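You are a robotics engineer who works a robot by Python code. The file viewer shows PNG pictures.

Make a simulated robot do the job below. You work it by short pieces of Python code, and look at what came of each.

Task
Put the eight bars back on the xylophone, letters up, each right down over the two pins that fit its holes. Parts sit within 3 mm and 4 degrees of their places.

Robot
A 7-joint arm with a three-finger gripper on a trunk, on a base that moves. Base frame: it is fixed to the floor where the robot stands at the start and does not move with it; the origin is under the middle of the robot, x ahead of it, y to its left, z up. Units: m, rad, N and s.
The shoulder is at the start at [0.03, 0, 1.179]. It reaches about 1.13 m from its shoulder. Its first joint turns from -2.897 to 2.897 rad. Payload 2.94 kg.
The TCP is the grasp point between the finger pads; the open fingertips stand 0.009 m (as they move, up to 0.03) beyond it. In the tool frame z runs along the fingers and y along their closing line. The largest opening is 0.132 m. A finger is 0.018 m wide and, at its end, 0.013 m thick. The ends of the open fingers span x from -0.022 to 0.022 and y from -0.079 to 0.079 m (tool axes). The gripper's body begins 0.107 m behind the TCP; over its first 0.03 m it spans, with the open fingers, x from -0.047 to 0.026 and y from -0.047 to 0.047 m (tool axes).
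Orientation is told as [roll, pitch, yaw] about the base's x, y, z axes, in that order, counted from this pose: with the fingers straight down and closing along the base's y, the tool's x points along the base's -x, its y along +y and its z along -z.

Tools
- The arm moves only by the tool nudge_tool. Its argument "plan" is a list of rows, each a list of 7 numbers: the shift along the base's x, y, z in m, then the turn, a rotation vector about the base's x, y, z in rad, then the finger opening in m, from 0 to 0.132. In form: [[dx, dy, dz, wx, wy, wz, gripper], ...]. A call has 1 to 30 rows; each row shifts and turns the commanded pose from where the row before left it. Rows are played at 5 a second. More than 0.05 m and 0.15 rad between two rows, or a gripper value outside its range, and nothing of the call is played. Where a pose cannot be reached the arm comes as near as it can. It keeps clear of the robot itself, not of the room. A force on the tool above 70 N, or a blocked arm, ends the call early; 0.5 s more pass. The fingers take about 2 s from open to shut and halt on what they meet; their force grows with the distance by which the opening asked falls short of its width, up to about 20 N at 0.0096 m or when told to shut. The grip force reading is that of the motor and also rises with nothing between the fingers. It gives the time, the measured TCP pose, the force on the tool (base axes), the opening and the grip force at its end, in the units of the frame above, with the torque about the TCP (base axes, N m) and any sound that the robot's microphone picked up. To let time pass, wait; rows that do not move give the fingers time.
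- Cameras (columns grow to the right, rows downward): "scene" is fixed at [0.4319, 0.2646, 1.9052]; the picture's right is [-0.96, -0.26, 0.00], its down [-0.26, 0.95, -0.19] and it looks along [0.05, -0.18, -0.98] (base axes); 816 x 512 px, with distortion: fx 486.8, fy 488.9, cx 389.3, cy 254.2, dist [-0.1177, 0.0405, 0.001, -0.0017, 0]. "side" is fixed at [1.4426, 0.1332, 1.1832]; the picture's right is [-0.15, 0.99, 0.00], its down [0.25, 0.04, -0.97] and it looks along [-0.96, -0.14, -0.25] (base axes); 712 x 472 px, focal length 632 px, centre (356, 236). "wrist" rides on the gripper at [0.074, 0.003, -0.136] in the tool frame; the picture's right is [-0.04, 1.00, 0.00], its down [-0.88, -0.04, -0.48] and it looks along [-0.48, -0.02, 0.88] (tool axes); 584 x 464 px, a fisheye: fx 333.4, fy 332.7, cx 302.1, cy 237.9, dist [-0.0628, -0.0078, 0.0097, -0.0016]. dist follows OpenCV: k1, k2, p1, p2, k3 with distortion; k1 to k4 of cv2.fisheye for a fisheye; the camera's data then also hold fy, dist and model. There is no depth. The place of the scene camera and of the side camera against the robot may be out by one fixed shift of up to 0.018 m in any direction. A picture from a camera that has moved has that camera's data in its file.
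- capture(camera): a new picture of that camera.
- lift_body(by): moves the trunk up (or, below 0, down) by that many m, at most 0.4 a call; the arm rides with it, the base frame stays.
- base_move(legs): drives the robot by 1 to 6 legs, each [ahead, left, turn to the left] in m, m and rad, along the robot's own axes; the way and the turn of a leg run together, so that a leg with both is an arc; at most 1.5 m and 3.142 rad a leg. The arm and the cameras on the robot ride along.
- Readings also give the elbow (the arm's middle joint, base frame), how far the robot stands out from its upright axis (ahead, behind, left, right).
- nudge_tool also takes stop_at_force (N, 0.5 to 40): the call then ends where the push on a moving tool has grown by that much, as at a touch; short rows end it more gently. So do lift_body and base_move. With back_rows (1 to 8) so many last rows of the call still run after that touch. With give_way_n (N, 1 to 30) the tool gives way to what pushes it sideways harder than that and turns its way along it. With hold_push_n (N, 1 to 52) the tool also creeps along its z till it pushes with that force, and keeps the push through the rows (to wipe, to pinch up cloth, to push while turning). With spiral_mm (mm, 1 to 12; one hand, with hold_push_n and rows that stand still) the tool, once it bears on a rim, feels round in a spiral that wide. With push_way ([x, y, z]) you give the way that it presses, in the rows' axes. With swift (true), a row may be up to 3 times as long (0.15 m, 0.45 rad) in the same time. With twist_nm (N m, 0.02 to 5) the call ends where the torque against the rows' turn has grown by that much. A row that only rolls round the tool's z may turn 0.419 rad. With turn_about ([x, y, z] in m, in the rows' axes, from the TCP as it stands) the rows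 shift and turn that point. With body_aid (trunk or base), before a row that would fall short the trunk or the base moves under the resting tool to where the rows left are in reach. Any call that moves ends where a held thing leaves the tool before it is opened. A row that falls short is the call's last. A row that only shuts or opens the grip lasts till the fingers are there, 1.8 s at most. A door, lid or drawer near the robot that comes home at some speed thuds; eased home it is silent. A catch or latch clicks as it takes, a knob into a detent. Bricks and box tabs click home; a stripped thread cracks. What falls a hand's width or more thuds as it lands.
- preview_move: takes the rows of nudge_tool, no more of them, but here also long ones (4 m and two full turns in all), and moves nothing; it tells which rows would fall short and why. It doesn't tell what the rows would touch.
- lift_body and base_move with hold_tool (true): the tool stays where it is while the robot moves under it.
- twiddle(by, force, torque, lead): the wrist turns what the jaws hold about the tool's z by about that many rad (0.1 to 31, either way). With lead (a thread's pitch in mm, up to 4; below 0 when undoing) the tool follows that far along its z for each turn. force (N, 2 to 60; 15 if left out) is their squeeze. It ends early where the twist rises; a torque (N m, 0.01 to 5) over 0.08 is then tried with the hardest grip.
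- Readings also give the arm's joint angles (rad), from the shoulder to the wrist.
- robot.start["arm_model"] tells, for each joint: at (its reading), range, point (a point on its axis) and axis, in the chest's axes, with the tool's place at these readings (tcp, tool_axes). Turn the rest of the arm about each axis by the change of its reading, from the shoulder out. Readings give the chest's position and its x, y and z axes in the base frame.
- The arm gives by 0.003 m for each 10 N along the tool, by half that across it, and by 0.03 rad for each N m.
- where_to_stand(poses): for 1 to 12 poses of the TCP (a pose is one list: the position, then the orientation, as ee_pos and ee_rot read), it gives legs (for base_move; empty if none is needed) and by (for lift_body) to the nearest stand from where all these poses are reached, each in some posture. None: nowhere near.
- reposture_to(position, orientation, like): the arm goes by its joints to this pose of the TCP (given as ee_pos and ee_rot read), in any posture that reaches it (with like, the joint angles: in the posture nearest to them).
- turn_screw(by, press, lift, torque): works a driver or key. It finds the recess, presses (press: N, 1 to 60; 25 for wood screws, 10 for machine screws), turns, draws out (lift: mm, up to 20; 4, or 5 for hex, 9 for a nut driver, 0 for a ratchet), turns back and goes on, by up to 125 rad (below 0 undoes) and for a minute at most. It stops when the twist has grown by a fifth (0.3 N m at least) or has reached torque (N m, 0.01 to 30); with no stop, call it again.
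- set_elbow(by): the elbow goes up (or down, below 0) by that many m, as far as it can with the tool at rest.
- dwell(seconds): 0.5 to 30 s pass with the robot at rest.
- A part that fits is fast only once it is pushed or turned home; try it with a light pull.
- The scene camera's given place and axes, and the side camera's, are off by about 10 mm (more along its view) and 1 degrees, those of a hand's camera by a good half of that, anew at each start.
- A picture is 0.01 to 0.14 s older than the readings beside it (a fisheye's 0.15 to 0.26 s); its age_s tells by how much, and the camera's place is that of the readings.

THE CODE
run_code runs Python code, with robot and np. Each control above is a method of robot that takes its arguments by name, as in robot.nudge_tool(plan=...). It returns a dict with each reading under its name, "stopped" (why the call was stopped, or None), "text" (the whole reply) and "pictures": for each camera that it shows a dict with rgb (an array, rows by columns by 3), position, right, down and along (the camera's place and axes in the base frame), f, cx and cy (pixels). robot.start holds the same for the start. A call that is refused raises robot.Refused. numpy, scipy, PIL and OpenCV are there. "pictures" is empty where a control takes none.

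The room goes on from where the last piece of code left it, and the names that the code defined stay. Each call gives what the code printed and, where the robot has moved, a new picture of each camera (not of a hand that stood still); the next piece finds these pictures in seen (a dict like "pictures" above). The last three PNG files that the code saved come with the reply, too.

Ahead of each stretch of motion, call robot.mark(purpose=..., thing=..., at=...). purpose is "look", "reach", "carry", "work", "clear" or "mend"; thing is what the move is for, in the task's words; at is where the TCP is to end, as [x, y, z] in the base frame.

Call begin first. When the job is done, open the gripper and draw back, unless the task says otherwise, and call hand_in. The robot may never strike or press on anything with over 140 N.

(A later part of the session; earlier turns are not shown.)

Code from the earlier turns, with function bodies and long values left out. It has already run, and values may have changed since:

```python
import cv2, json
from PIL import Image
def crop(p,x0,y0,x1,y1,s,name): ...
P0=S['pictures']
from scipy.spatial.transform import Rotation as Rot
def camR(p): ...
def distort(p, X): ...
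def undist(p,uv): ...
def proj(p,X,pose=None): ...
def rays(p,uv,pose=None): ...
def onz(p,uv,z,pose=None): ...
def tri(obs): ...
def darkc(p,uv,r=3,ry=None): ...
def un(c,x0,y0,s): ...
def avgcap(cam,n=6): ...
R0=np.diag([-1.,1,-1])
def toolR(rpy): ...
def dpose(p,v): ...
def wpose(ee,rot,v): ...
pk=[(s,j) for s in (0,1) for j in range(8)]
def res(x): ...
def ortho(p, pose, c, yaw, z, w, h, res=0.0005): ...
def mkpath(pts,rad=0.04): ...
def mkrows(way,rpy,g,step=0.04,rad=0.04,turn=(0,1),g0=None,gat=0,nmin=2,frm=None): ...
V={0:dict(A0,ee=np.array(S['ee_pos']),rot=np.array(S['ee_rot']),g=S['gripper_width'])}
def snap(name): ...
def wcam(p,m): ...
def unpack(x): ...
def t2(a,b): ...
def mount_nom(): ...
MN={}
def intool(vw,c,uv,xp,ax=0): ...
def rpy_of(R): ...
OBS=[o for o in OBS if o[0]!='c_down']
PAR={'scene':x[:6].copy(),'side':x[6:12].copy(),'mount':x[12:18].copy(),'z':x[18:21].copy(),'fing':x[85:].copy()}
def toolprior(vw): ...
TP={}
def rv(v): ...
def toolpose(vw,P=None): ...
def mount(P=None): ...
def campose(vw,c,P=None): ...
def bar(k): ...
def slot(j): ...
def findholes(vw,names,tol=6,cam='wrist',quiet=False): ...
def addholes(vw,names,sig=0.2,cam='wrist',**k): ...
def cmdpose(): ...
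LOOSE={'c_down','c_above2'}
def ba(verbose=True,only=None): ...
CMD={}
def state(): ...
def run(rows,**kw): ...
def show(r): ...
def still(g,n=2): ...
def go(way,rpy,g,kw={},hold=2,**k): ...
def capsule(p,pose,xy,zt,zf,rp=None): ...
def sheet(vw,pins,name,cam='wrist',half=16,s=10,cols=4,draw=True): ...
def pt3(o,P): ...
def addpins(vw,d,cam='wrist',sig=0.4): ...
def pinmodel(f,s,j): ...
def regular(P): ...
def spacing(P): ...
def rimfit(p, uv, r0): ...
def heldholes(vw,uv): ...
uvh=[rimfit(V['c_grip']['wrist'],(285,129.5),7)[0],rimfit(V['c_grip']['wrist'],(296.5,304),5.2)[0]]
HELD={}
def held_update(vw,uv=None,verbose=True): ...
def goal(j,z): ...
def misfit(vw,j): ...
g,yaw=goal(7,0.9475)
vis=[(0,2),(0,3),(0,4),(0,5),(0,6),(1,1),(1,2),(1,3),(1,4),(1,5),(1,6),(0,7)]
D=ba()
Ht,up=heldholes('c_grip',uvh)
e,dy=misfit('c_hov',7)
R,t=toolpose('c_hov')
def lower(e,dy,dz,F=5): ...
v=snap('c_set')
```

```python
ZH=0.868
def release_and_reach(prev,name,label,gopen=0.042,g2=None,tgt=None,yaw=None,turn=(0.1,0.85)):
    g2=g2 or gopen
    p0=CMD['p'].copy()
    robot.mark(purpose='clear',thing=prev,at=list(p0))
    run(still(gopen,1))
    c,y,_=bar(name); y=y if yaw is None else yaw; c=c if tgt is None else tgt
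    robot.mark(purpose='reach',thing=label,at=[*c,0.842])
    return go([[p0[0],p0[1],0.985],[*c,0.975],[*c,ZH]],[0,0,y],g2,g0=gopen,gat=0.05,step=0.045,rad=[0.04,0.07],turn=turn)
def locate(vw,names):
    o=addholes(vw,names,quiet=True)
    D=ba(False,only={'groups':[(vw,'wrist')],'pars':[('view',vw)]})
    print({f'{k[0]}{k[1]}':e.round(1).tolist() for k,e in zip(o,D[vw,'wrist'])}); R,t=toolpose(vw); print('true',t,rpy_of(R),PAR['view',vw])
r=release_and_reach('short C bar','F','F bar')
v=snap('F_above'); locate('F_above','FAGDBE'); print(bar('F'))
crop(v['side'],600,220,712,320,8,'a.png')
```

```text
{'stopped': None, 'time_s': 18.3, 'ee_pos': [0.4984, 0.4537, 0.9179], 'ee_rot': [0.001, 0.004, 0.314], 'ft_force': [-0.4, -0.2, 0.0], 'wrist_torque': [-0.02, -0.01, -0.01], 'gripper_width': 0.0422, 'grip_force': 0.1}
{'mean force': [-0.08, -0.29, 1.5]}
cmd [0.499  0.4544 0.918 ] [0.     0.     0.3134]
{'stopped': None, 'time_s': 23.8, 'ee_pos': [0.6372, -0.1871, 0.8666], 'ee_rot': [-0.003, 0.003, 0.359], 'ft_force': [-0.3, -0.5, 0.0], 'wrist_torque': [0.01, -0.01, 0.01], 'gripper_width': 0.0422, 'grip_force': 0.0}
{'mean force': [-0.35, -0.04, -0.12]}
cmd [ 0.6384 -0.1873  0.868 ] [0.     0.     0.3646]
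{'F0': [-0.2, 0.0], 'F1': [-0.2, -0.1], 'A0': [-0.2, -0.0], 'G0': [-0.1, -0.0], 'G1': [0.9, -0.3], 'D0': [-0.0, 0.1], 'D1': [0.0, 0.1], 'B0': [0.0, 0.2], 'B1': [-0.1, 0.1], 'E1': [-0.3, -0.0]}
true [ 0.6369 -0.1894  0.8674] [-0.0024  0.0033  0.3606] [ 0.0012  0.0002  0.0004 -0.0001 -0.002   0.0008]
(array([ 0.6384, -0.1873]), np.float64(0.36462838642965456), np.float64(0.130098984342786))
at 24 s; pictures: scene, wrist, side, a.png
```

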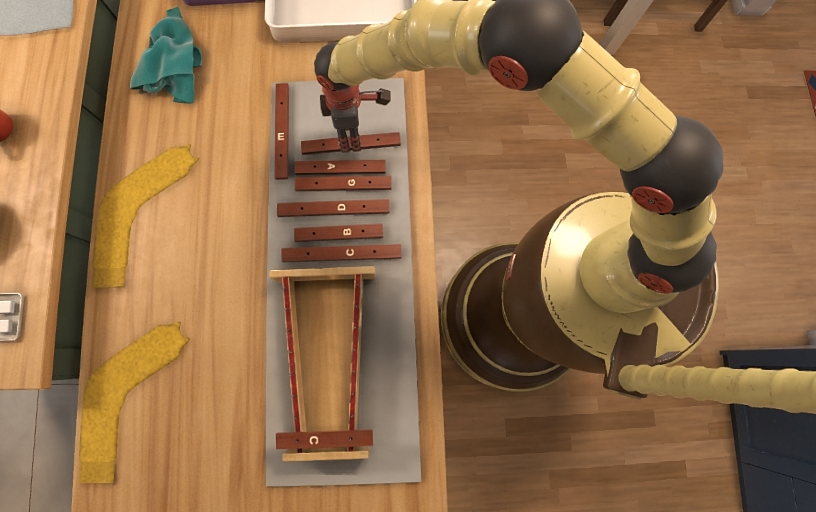

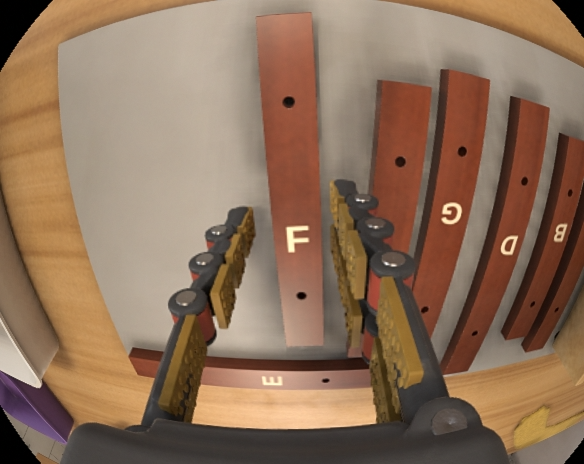

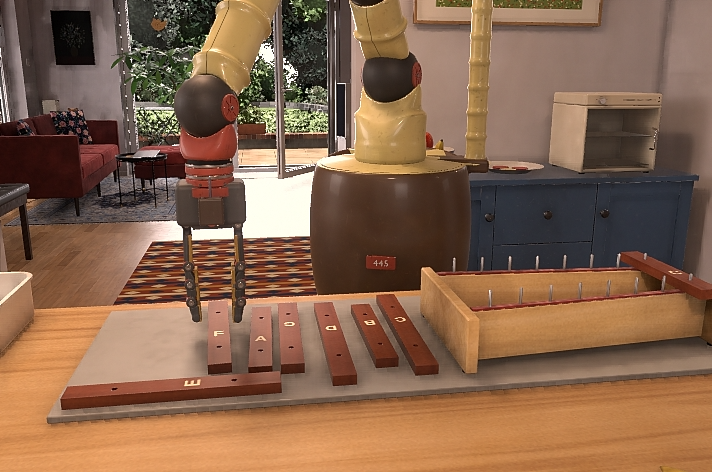

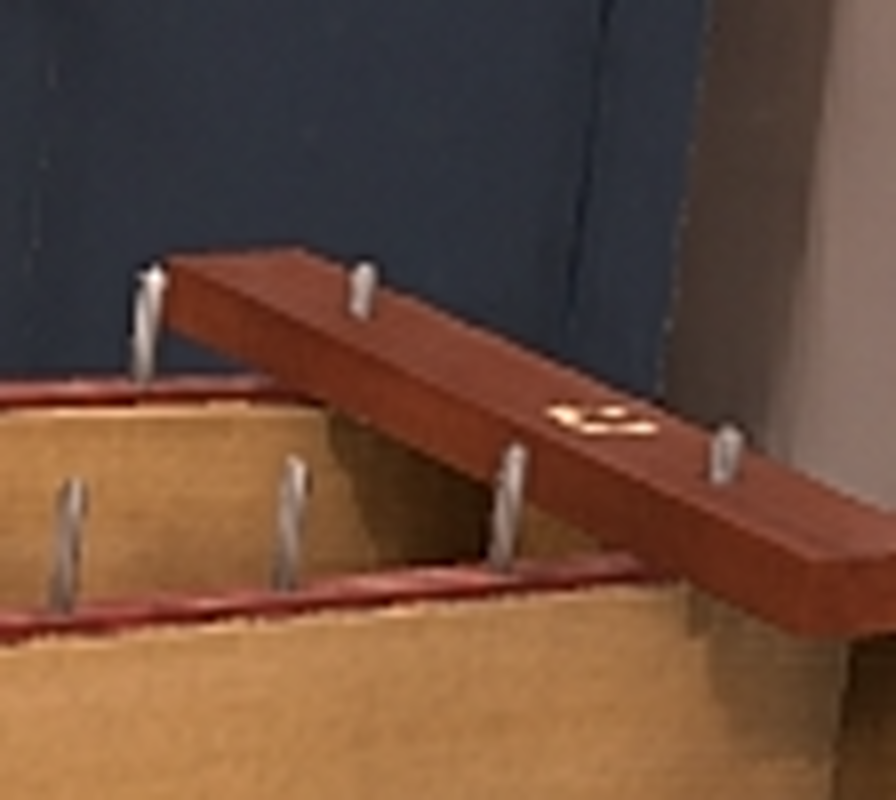

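```python
OBS=[o for o in OBS if not(o[0]=='F_above' and o[3]==('G',1))]
def locate(vw,names):
    o=addholes(vw,names,quiet=True)
    for it in range(4):
        D=ba(False,only={'groups':[(vw,'wrist')],'pars':[('view',vw)]})
        os=[q for q in OBS if q[0]==vw and q[1]=='wrist']; n=np.linalg.norm(D[vw,'wrist'],axis=1)
        if n.max()<0.5 or len(os)<5: break
        bad=os[n.argmax()]; print('drop',bad[3],n.max().round(2)); OBS[:]=[q for q in OBS if q is not bad]
    print({f'{q[3][0]}{q[3][1]}':e.round(1).tolist() for q,e in zip(os,D[vw,'wrist'])}); R,t=toolpose(vw); print('true',t,rpy_of(R),PAR['view',vw])
def down_grip(xy,z,yaw,g):
    r=run(mkrows([[*xy,z]],[0,0,yaw],g,step=0.012))
    assert r['ft_force'][2]<3.5,'touched something'
    return run(still(0.0,1))
def held_init(vw,name):
    R,t=toolpose(vw); W=np.array([[*PAR['hole',(name,i)],PAR['z'][0]] for i in (0,1)]); H=(W-t)@R
    H=H[np.argsort(-H[:,0])]; H[:,1]=-0.0002
    HELD.update(H=H,z=H[:,2].copy(),up=R[2]); held_update(vw); held_update(vw); print('up',R[2])
c,y,_=bar('F')
r=down_grip(c+[0.0005,0.0005],0.8415,y+0.003,0.042)
v=snap('F_grip'); locate('F_grip','AGDBE'); held_init('F_grip','F')
```

```text
{'stopped': None, 'time_s': 25.0, 'ee_pos': [0.6389, -0.1864, 0.8408], 'ee_rot': [-0.002, 0.006, 0.369], 'ft_force': [-0.3, 0.3, -0.3], 'wrist_torque': [-0.01, -0.01, -0.02], 'gripper_width': 0.0422, 'grip_force': 0.1}
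cmd [ 0.6389 -0.1868  0.8415] [0.     0.     0.3676]
{'stopped': None, 'time_s': 26.0, 'ee_pos': [0.6386, -0.1865, 0.841], 'ee_rot': [-0.001, 0.001, 0.369], 'ft_force': [-0.7, 0.4, -0.1], 'wrist_torque': [-0.04, -0.04, -0.07], 'gripper_width': 0.0298, 'grip_force': 20.4}
{'mean force': [0.0, 0.53, 0.27]}
cmd [ 0.6389 -0.1868  0.8415] [0.     0.     0.3676]
{'A0': [-0.2, -0.1], 'G0': [-0.1, -0.0], 'G1': [0.2, -0.0], 'D0': [-0.0, 0.2], 'D1': [0.1, -0.0], 'B1': [-0.0, 0.1], 'E1': [-0.0, -0.1]}
true [ 0.6385 -0.188   0.8417] [-0.0003  0.0016  0.3701] [ 0.0009 -0.      0.0008 -0.     -0.0001 -0.    ]
held [ 0.0647  0.0001  0.0189 -0.0653 -0.0005  0.0187] spacing 0.1299 shift px [ 0.58  0.21 -0.51 -0.03]
held [ 0.0647  0.0001  0.0189 -0.0653 -0.0005  0.0187] spacing 0.1299 shift px [-0.01 -0.01  0.    0.  ]
up [ 0.0016 -0.0003 -1.    ]
at 26 s; pictures: scene, wrist, side
```

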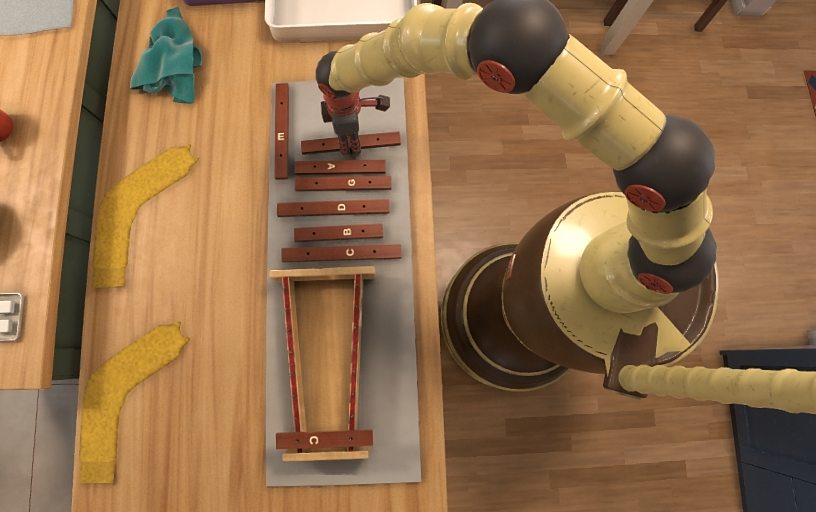

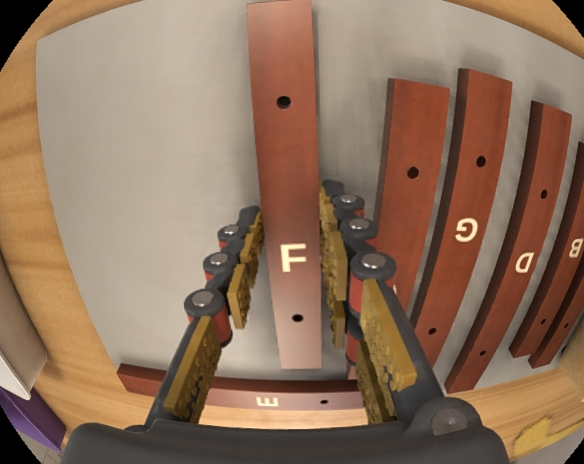

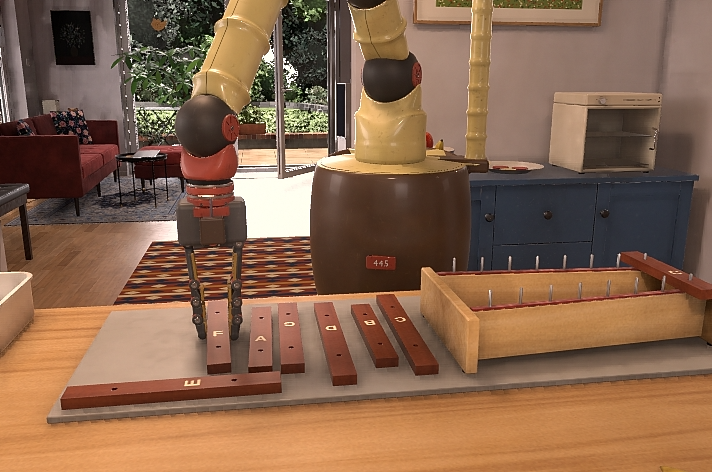

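```python
def carry(j,label,turn=(0.1,0.85),zend=None):
    zh=PAR['z'][1]+0.006+0.013+HELD['z'].mean(); g,yaw=goal(j,zh); p0=CMD['p'].copy()
    robot.mark(purpose='carry',thing=label,at=[*g[:2],zend or zh-0.029])
    return go([[p0[0],p0[1],0.975],[*g[:2],zh+0.035],g],[0,0,yaw-0.002],0.0,step=0.045,rad=[0.09,0.035],turn=turn,hold=3)
def visible(vw,j,skip=()):
    out=[]
    for k in pk:
        if k[1]==j or k[1] in skip: continue
        uv=proj(V[vw]['wrist'],[*PAR['pin',k],PAR['z'][1]],campose(vw,'wrist'))[0]
        if not 18<uv[0]<566: continue
        if k[0]==1 and 185<uv[0]<400: continue
        out.append(k)
    return sorted(sorted(out,key=lambda k:abs(k[1]-j))[:12])
r=carry(3,'F bar')
v=snap('F_hov'); held_update('F_hov'); misfit('F_hov',3)
vis=visible('F_hov',3); sheet('F_hov',vis,'a.png',draw=False); sheet('F_hov',vis,'b.png')
```

```text
{'stopped': None, 'time_s': 30.7, 'ee_pos': [0.5529, 0.2915, 0.9481], 'ee_rot': [0.004, 0.004, 0.316], 'ft_force': [0.1, 0.1, -0.5], 'wrist_torque': [0.01, 0.0, 0.0], 'gripper_width': 0.0298, 'grip_force': 20.1}
{'mean force': [-0.02, -0.37, -0.97]}
cmd [0.5525 0.2912 0.948 ] [0.     0.     0.3136]
held [ 0.0647  0.0001  0.0189 -0.0653 -0.0007  0.0187] spacing 0.13 shift px [ 0.17 -0.07 -0.22  0.01]
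pin-hole mm [[0.1, -0.16], [0.37, -0.05]] dyaw 0.0002 bottom over tips mm [6.1 5.8] true [0.5523 0.2913 0.9479] [0.0033 0.0039 0.3171]
at 31 s; pictures: scene, wrist, side, a.png, b.png
```

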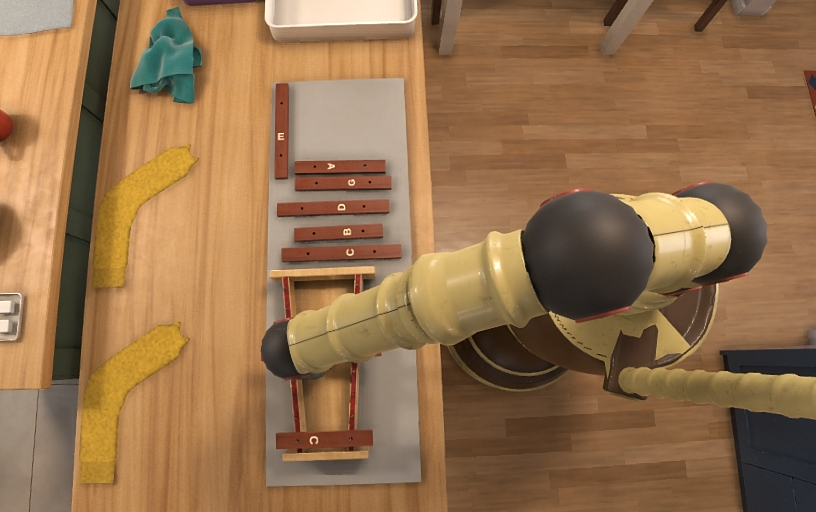

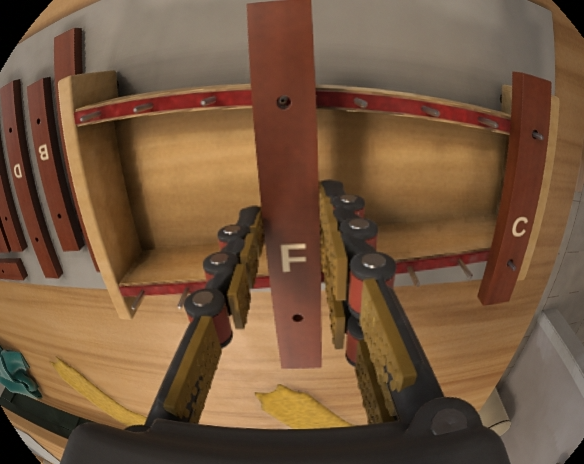

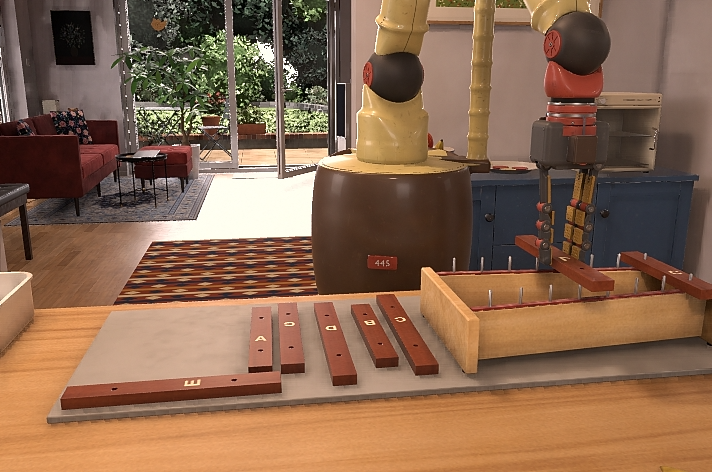

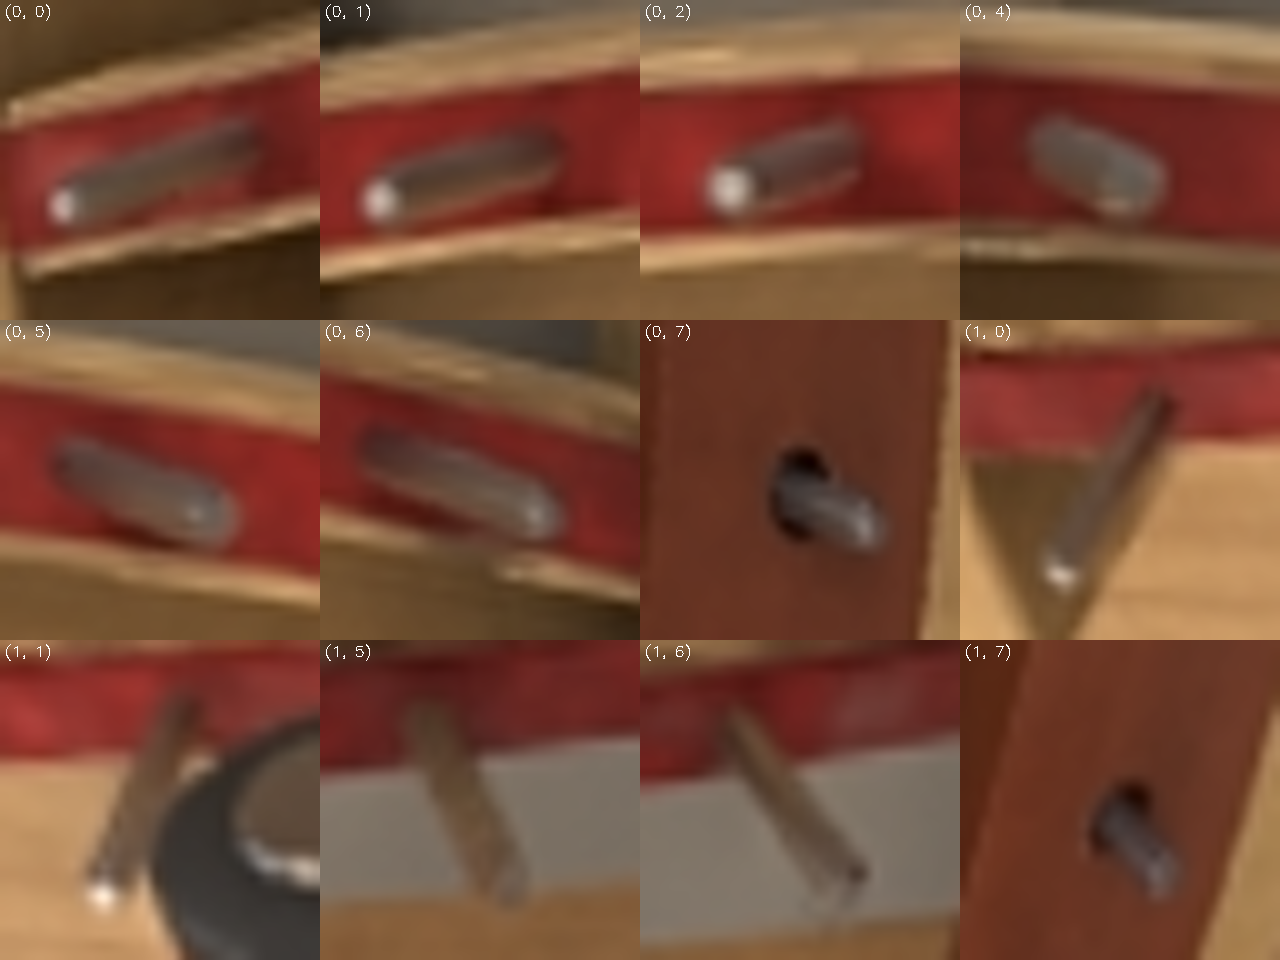

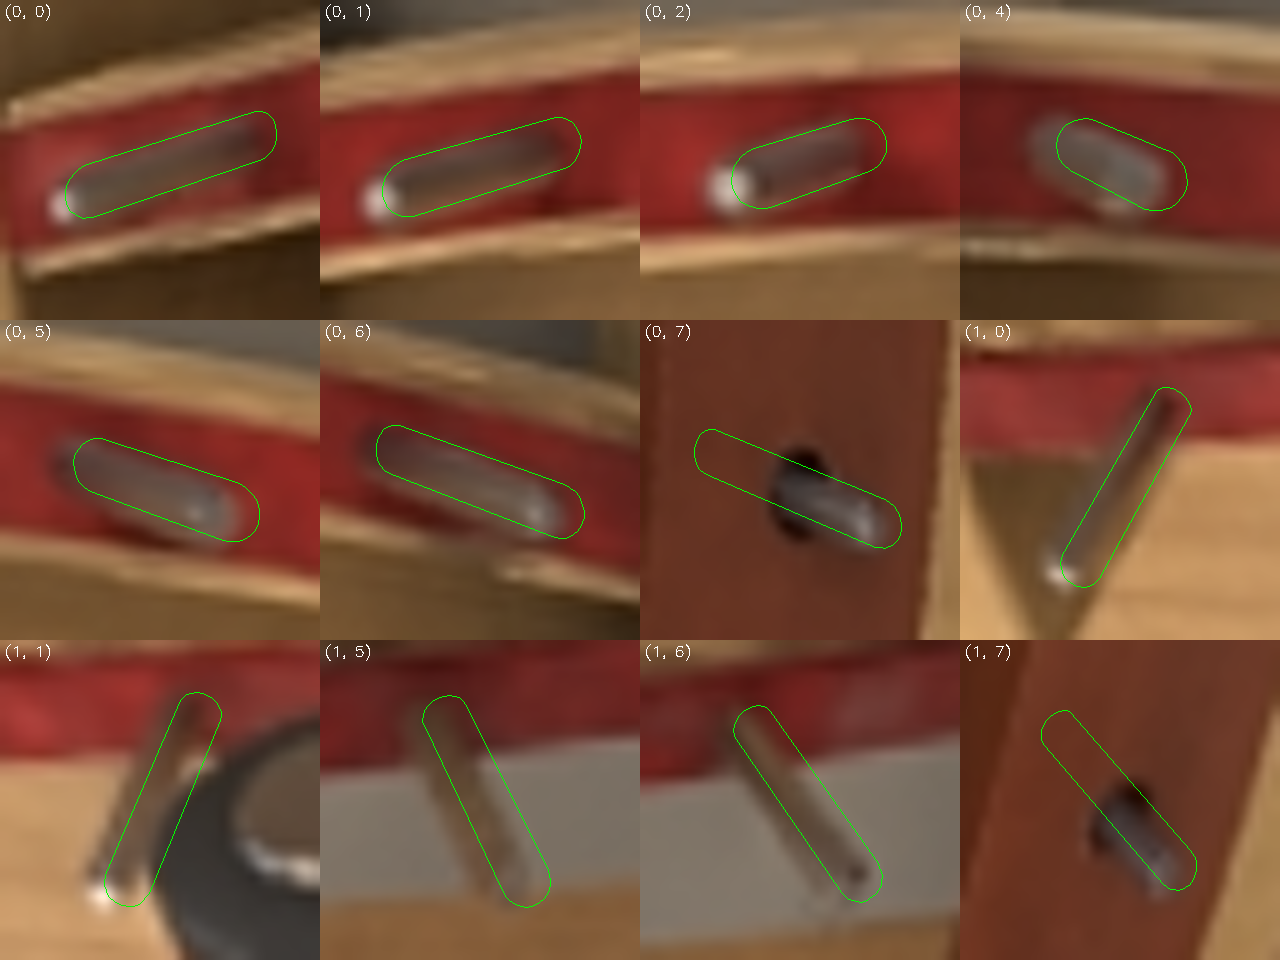

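```python
addpins('F_hov',{(0,0):((74,198),(240,143)),(0,1):((389,195),(535,152)),(0,2):((737,186),(833,151)),(0,4):((1133,185),(1060,149)),(0,5):((207,516),(79,467)),(0,6):((538,513),(379,452)),(0,7):((863,526),None),(1,0):((1067,563),(1159,406)),(1,1):((109,881),(183,713)),(1,5):((501,881),(428,720)),(1,6):((838,882),(737,727)),(1,7):((1158,874),None)})
o=addholes('F_hov',['B','D'])
MN['R'],MN['t']=mount_nom(); TP.clear()
D=ba(); print(D['F_hov','wrist'].round(1).T)
held_init('F_grip','F'); held_update('F_hov'); e,dy=misfit('F_hov',3)
R,t=toolpose('F_hov'); q=proj(P0['side'],t+HELD['H']@R.T,campose(0,'side')); print(q,darkc(v['side'],q[1],4,2))
crop(v['wrist'],263,82,303,122,16,'a.png')
```

```text
('B', 0) [ 38.7 120.2] [-0.68  0.66] 12 True
('B', 1) [ 59.5 215.4] [-0.58  0.13] 17 True
('D', 1) [ 36.9 239. ] [-0.5   0.12] 26 True
67.56310790457474 574
scene [-0.0136 -0.0018  0.     -0.0095 -0.0046 -0.0128]
side [ 0.0021  0.0029 -0.0026  0.0061 -0.0013 -0.0088]
mount [-0.0051  0.0021  0.005   0.0049 -0.0035 -0.0034]
z [0.8227 0.9101 0.8868]
fing [ 0.0098  0.0128  0.0373  0.0378  0.0385 -0.0014 -0.0272 -0.0529]
('view', 0) [ 0.0005 -0.      0.001   0.0004  0.0009 -0.0004]
('view', 'c_above') [-0.0006 -0.0006 -0.0004  0.001  -0.0001 -0.0004]
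('view', 'c_down') [ 0.0047  0.0007 -0.     -0.0007  0.0006  0.0012]
('view', 'c_above2') [ 0.0006  0.0003 -0.0006 -0.0001  0.004   0.0015]
('view', 'c_grip') [-0.0004  0.0007 -0.0006 -0.0009  0.0001 -0.0001]
('view', 'c_way') [-0.0001  0.0001 -0.0003  0.0002  0.0002  0.    ]
frame [0.5924 0.1679 0.3107 0.0431 0.1491 0.0063]
('view', 'c_hov') [-0.0005 -0.0003 -0.0005 -0.0001 -0.0007  0.0004]
('view', 'F_above') [ 0.0004  0.0001 -0.0002 -0.     -0.0017  0.0006]
('view', 'F_grip') [ 0.0003 -0.      0.0006  0.0001  0.0002 -0.0001]
('view', 'F_hov') [-0.     -0.0006  0.0003 -0.0006  0.0011 -0.    ]
{(0, 'scene'): 0.19, (0, 'side'): 0.26, (0, 'wrist'): 0.06, ('c_above', 'wrist'): 0.06, ('c_down', 'wrist'): 0.08, ('c_down', 'side'): 0.22, ('c_above2', 'wrist'): 0.04, ('c_above2', 'scene'): 0.06, ('c_grip', 'wrist'): 0.07, ('c_way', 'wrist'): 0.15, ('c_hov', 'wrist'): 0.25, ('F_above', 'wrist'): 0.05, ('F_grip', 'wrist'): 0.05, ('F_hov', 'wrist'): 0.16, 'fingers': 0.21, 'regular': 0.23, 'spacing': 0.41}
[[ 0.1  0.1  0.2  0.1  0.2  0.1 -0.5  0.3 -0.1 -0.1  0.   0.   0.   0.1 -0.1  0.1  0.   0.3 -0.3  0.2 -0.2  0.2 -0.  -0.1 -0. ]
 [ 0.1 -0.   0.1 -0.1 -0.1  0.2 -0.1  0.2 -0.1  0.2 -0.   0.1 -0.1  0.1 -0.1  0.1 -0.1  0.3 -0.1 -0.1  0.2 -0.3 -0.1  0.1  0. ]]
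held [ 0.0648  0.0001  0.0189 -0.065  -0.0005  0.0187] spacing 0.1299 shift px [ 0.56  0.22 -0.51 -0.05]
held [ 0.0648  0.0001  0.0189 -0.065  -0.0005  0.0187] spacing 0.1299 shift px [ 0.01 -0.    0.    0.  ]
up [ 0.0017 -0.0007 -1.    ]
held [ 0.0648  0.0001  0.0189 -0.065  -0.0007  0.0187] spacing 0.1299 shift px [ 0.16 -0.07 -0.22  0.01]
pin-hole mm [[0.87, -1.45], [1.18, -1.41]] dyaw -0.0004 bottom over tips mm [6.1 5.9] true [0.5518 0.2925 0.9478] [0.0032 0.0032 0.3172]
[[539.2615 242.9166]
 [582.5907 267.9394]] [581.3828 267.955 ]
at 31 s; pictures: a.png
```

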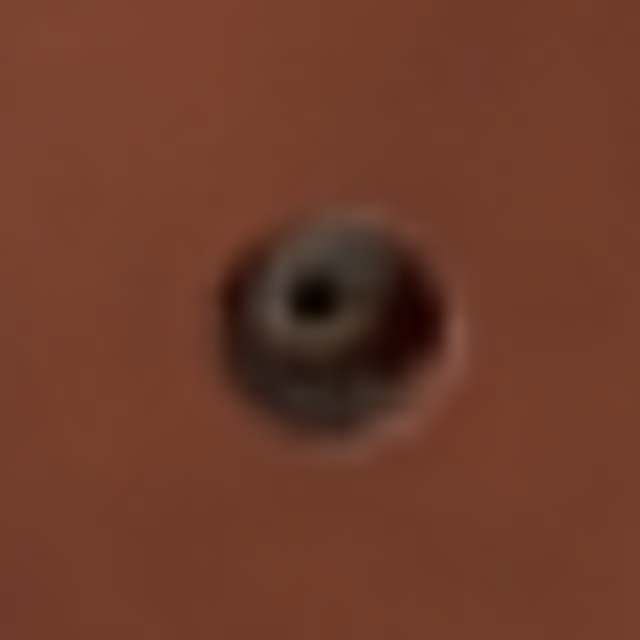

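```python
r=lower([0.0006,-0.0007],0.0,0.0302)
v=snap('F_set'); misfit('F_set',3)
crop(v['side'],500,200,640,320,7,'a.png')
crop(v['wrist'],190,60,410,350,4,'b.png')
```

```text
{'stopped': None, 'time_s': 32.7, 'ee_pos': [0.553, 0.2902, 0.9194], 'ee_rot': [0.002, 0.002, 0.316], 'ft_force': [-0.4, -0.4, 3.4], 'wrist_torque': [-0.03, -0.02, 0.01], 'gripper_width': 0.0298, 'grip_force': 19.8}
cmd [0.5531 0.2905 0.9178] [0.     0.     0.3136]
pin-hole mm [[0.13, 0.7], [0.41, 0.85]] dyaw 0.0004 bottom over tips mm [-22.5 -22.6] true [0.5525 0.2903 0.9193] [0.0021 0.0023 0.3164]
at 33 s; pictures: scene, wrist, side, a.png, b.png
```

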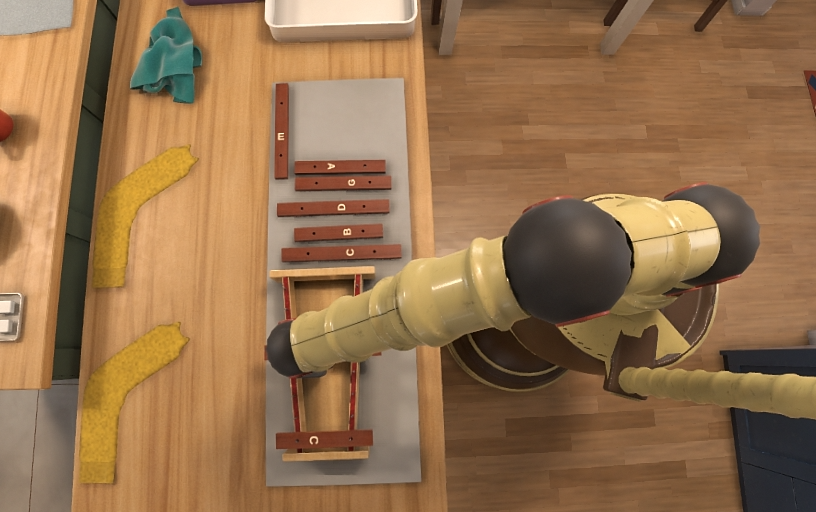

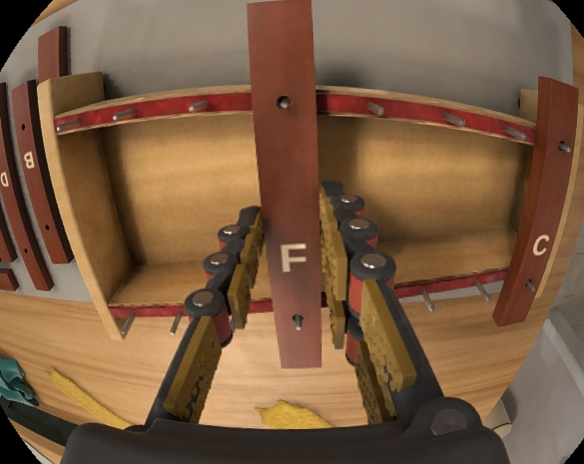

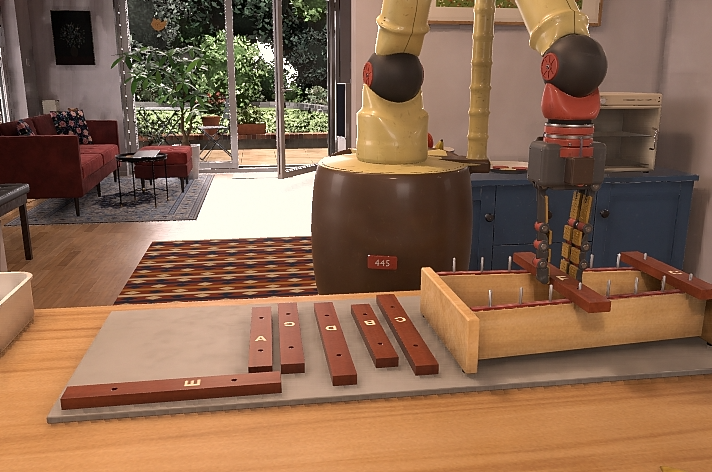

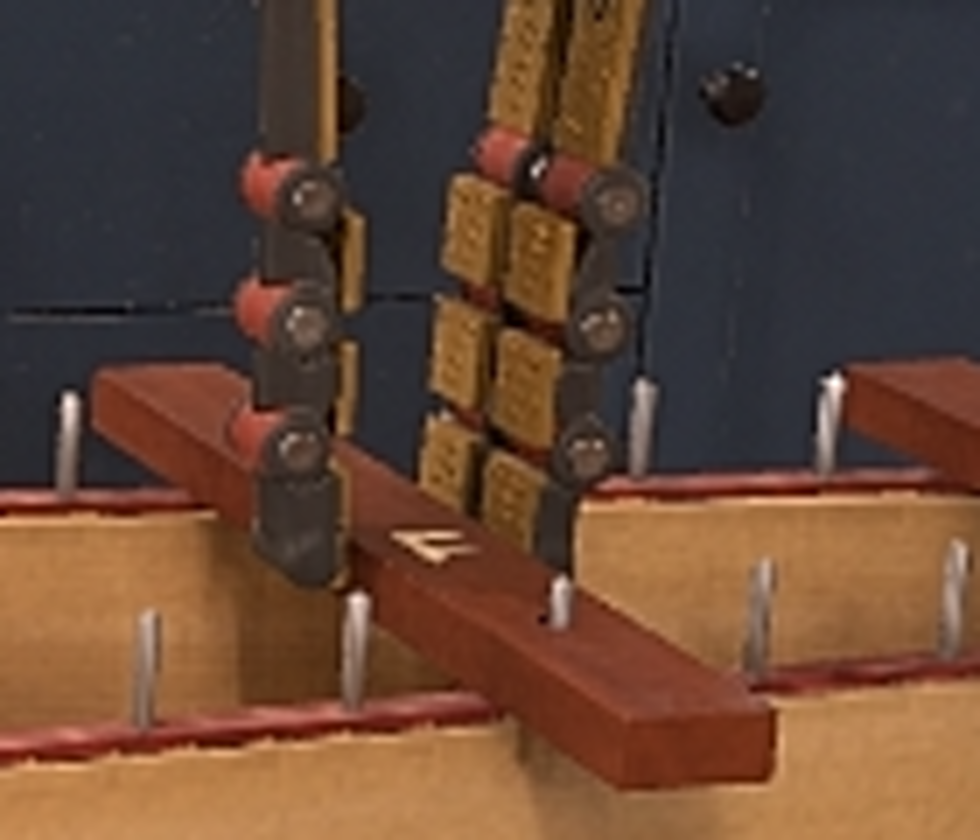

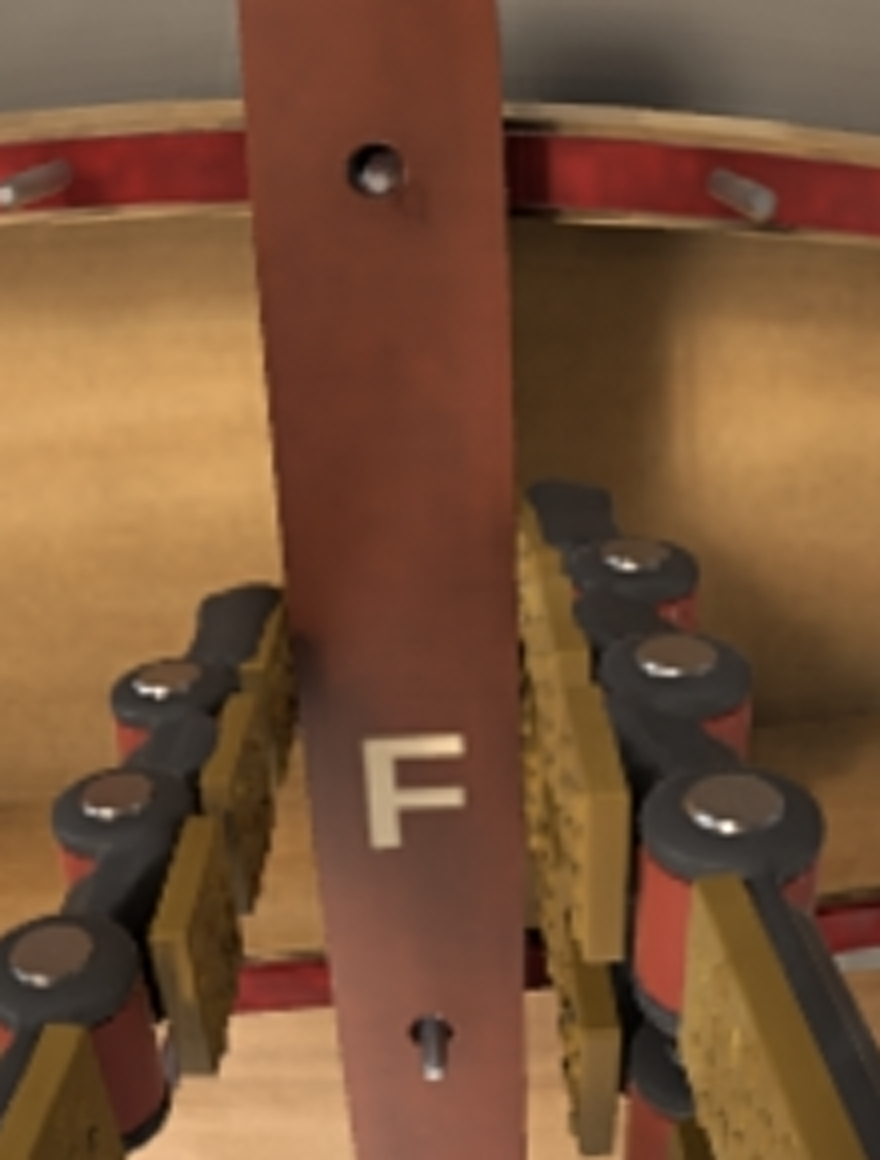

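```python
def mkrows(way,rpy,g,step=0.04,rad=0.04,turn=(0,1),g0=None,gat=0,nmin=2,frm=None):
    p0,r0=frm or state()
    out,s=mkpath([p0]+list(way),rad); L=s[-1]
    w=((rpy if isinstance(rpy,Rot) else Rot.from_euler('xyz',rpy))*r0.inv()).as_rotvec() if rpy is not None else np.zeros(3)
    dn=7 if L>0.2 else 3
    for n in range(nmin,28):
        k=np.arange(n); v=np.minimum(1,np.minimum((k+.7)/3,(n-k-.3)/dn)); f=np.r_[0,np.cumsum(v)]/v.sum()
        P=np.stack([np.interp(f*L,s,out[:,i]) for i in range(3)],1)
        tt=np.linspace(0,1,n+1); t0,t1=np.interp(turn,f,tt); a=np.clip((tt-t0)/(t1-t0),0,1); a=0.5*a+0.5*a*a*(3-2*a)
        dP=np.diff(P,axis=0); dW=np.diff(a)[:,None]*w
        if np.linalg.norm(dP,axis=1).max()<=step and np.linalg.norm(dW,axis=1).max()<=0.14: break
    return np.c_[dP,dW,np.where(f[:-1]*L>=gat,g,g if g0 is None else g0)].tolist()
r=release_and_reach('F bar','D','D bar')
LOOSE|={'F_above','D_above'}
v=snap('D_above'); locate('D_above','AGDBCE'); print(bar('D'))
```

```text
{'stopped': None, 'time_s': 33.9, 'ee_pos': [0.5532, 0.2901, 0.9195], 'ee_rot': [0.002, 0.002, 0.316], 'ft_force': [-0.7, 0.6, -0.3], 'wrist_torque': [-0.01, -0.01, 0.02], 'gripper_width': 0.0426, 'grip_force': 0.1}
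{'mean force': [0.19, 0.05, -0.18]}
cmd [0.5531 0.2905 0.9178] [0.     0.     0.3136]
{'stopped': None, 'time_s': 37.4, 'ee_pos': [0.6323, -0.0238, 0.8676], 'ee_rot': [-0.004, 0.002, 0.302], 'ft_force': [0.8, -0.1, 0.7], 'wrist_torque': [-0.02, 0.0, 0.0], 'gripper_width': 0.0426, 'grip_force': 0.1}
{'mean force': [0.04, -0.14, -0.64]}
cmd [ 0.6325 -0.0218  0.868 ] [0.     0.     0.3012]
{'A0': [0.0, -0.2], 'A1': [0.2, 0.0], 'G0': [-0.1, -0.3], 'D0': [-0.3, 0.0], 'D1': [0.1, -0.1], 'B0': [0.0, 0.2], 'C0': [0.1, -0.1], 'C1': [-0.3, 0.2], 'E0': [-0.0, 0.1], 'E1': [0.2, 0.1]}
true [ 0.6316 -0.023   0.8682] [-0.0017  0.0034  0.3   ] [ 0.0008  0.0015 -0.0017 -0.0005 -0.      0.0002]
(array([ 0.6325, -0.0218]), np.float64(0.30120035011405494), np.float64(0.14266753067346677))
at 37 s; pictures: scene, wrist, side
```

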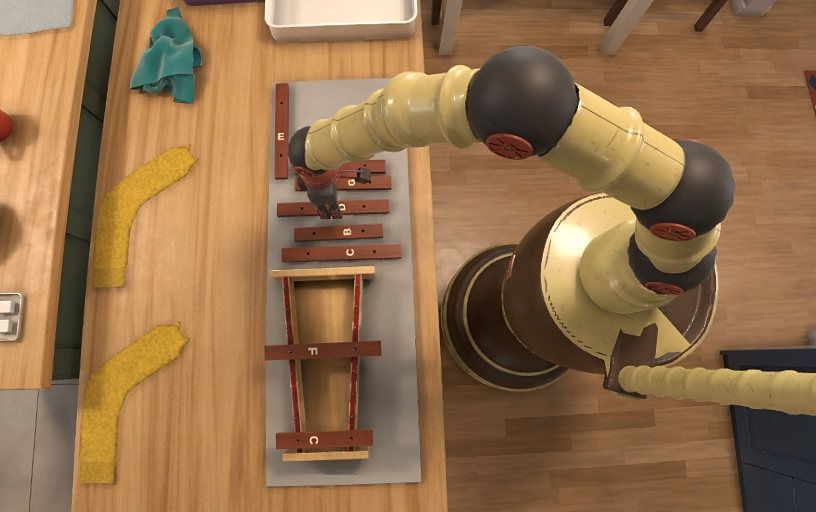

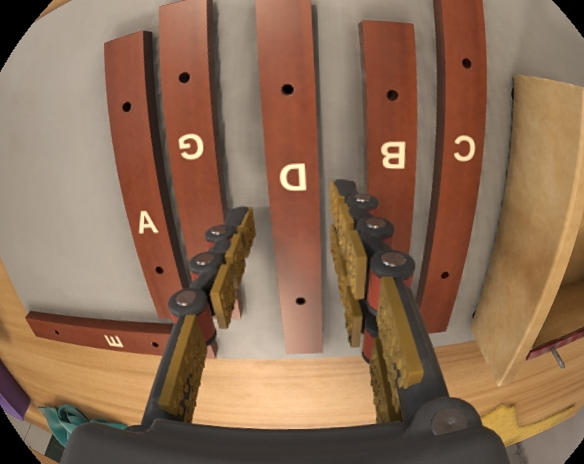

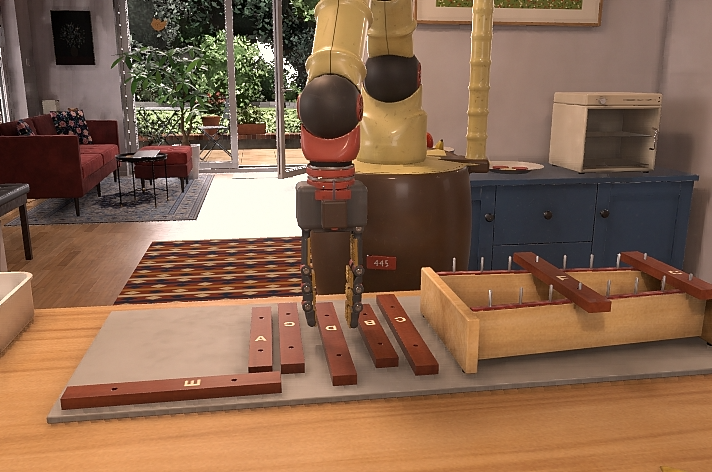

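```python
c,y,_=bar('D')
r=down_grip(c+[0.0004,0.0006],0.8415,y,0.042)
v=snap('D_grip'); locate('D_grip','AGBCE'); held_init('D_grip','D')
assert abs(r['gripper_width']-0.03)<0.002
r=carry(1,'D bar')
v=snap('D_hov'); held_update('D_hov'); misfit('D_hov',1)
vis=visible('D_hov',1); sheet('D_hov',vis,'a.png',draw=False); sheet('D_hov',vis,'b.png')
def sidecheck(vw):
    R,t=toolpose(vw); q=proj(P0['side'],t+HELD['H']@R.T,campose(0,'side')); print('side: far hole seen minus predicted px',darkc(V[vw]['side'],q[1],4,2)-q[1])
def peep(vw,j,name):
    Rm,tm=mount(); p=V[vw]['wrist']; R,t=toolpose(vw); W=t+R@HELD['H'][0]
    u=proj(p,HELD['H'][0],(Rm,tm))[0]; x0,y0=np.round(u).astype(int)-14
    im=cv2.resize(np.clip(p['rgb'][y0:y0+28,x0:x0+28]*2,0,255).astype(np.uint8),None,fx=20,fy=20,interpolation=cv2.INTER_CUBIC)
    q=(proj(p,[W[0],W[1],PAR['z'][1]-0.001],campose(vw,'wrist'))[0]-[x0,y0]+.5)*20
    cv2.circle(im,tuple(int(a) for a in np.round(q)),int(20*0.002*333/0.178),(0,255,0),1); Image.fromarray(im).save(name)
sidecheck('D_hov'); peep('D_hov',1,'c.png')
```

```text
{'stopped': None, 'time_s': 38.5, 'ee_pos': [0.6341, -0.0224, 0.8401], 'ee_rot': [-0.004, 0.003, 0.302], 'ft_force': [-0.1, 0.4, -0.4], 'wrist_torque': [0.03, 0.01, 0.0], 'gripper_width': 0.0426, 'grip_force': 0.1}
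cmd [ 0.6329 -0.0212  0.8415] [0.     0.     0.3012]
{'stopped': None, 'time_s': 39.7, 'ee_pos': [0.6329, -0.0218, 0.8422], 'ee_rot': [-0.002, 0.006, 0.301], 'ft_force': [-1.4, 0.4, 1.2], 'wrist_torque': [0.02, -0.03, -0.01], 'gripper_width': 0.0301, 'grip_force': 19.5}
{'mean force': [-0.16, 0.37, 1.02]}
cmd [ 0.6329 -0.0212  0.8415] [0.     0.     0.3012]
drop ('G', 1) 1.2
drop ('B', 1) 0.96
{'A0': [0.0, -0.2], 'A1': [0.1, -0.0], 'G0': [-0.1, -0.2], 'B0': [-0.1, 0.2], 'C0': [0.1, -0.1], 'C1': [-0.3, 0.1], 'E0': [0.1, 0.2], 'E1': [0.2, 0.2]}
true [ 0.6333 -0.0222  0.8425] [-0.0022  0.006   0.3005] [-0.0004 -0.0001 -0.0001  0.0003 -0.0003  0.0006]
held [ 0.0717 -0.0002  0.0202 -0.071  -0.0003  0.0193] spacing 0.1426 shift px [ 0.01  0.36 -0.15  0.17]
held [ 0.0717 -0.0002  0.0202 -0.071  -0.0003  0.0193] spacing 0.1426 shift px [0.01 0.06 0.   0.  ]
up [ 0.006  -0.0022 -1.    ]
{'stopped': None, 'time_s': 43.0, 'ee_pos': [0.5795, 0.2101, 0.9481], 'ee_rot': [-0.001, 0.005, 0.306], 'ft_force': [0.8, 0.0, 0.0], 'wrist_torque': [0.04, -0.01, -0.02], 'gripper_width': 0.0301, 'grip_force': 19.7}
{'mean force': [-0.07, 0.05, -1.1]}
cmd [0.5795 0.2093 0.9488] [0.     0.     0.3096]
held [ 0.0716 -0.0001  0.0202 -0.0709 -0.0005  0.0193] spacing 0.1425 shift px [ 0.13  0.03 -0.27 -0.1 ]
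pin-hole mm [[0.13, -0.97], [0.26, -0.06]] dyaw 0.0058 bottom over tips mm [5.2 5.6] true [0.5794 0.2099 0.9482] [-0.0002  0.0037  0.3074]
side: far hole seen minus predicted px [-0.5095 -0.1158]
at 43 s; pictures: scene, wrist, side, a.png, b.png, c.png
```

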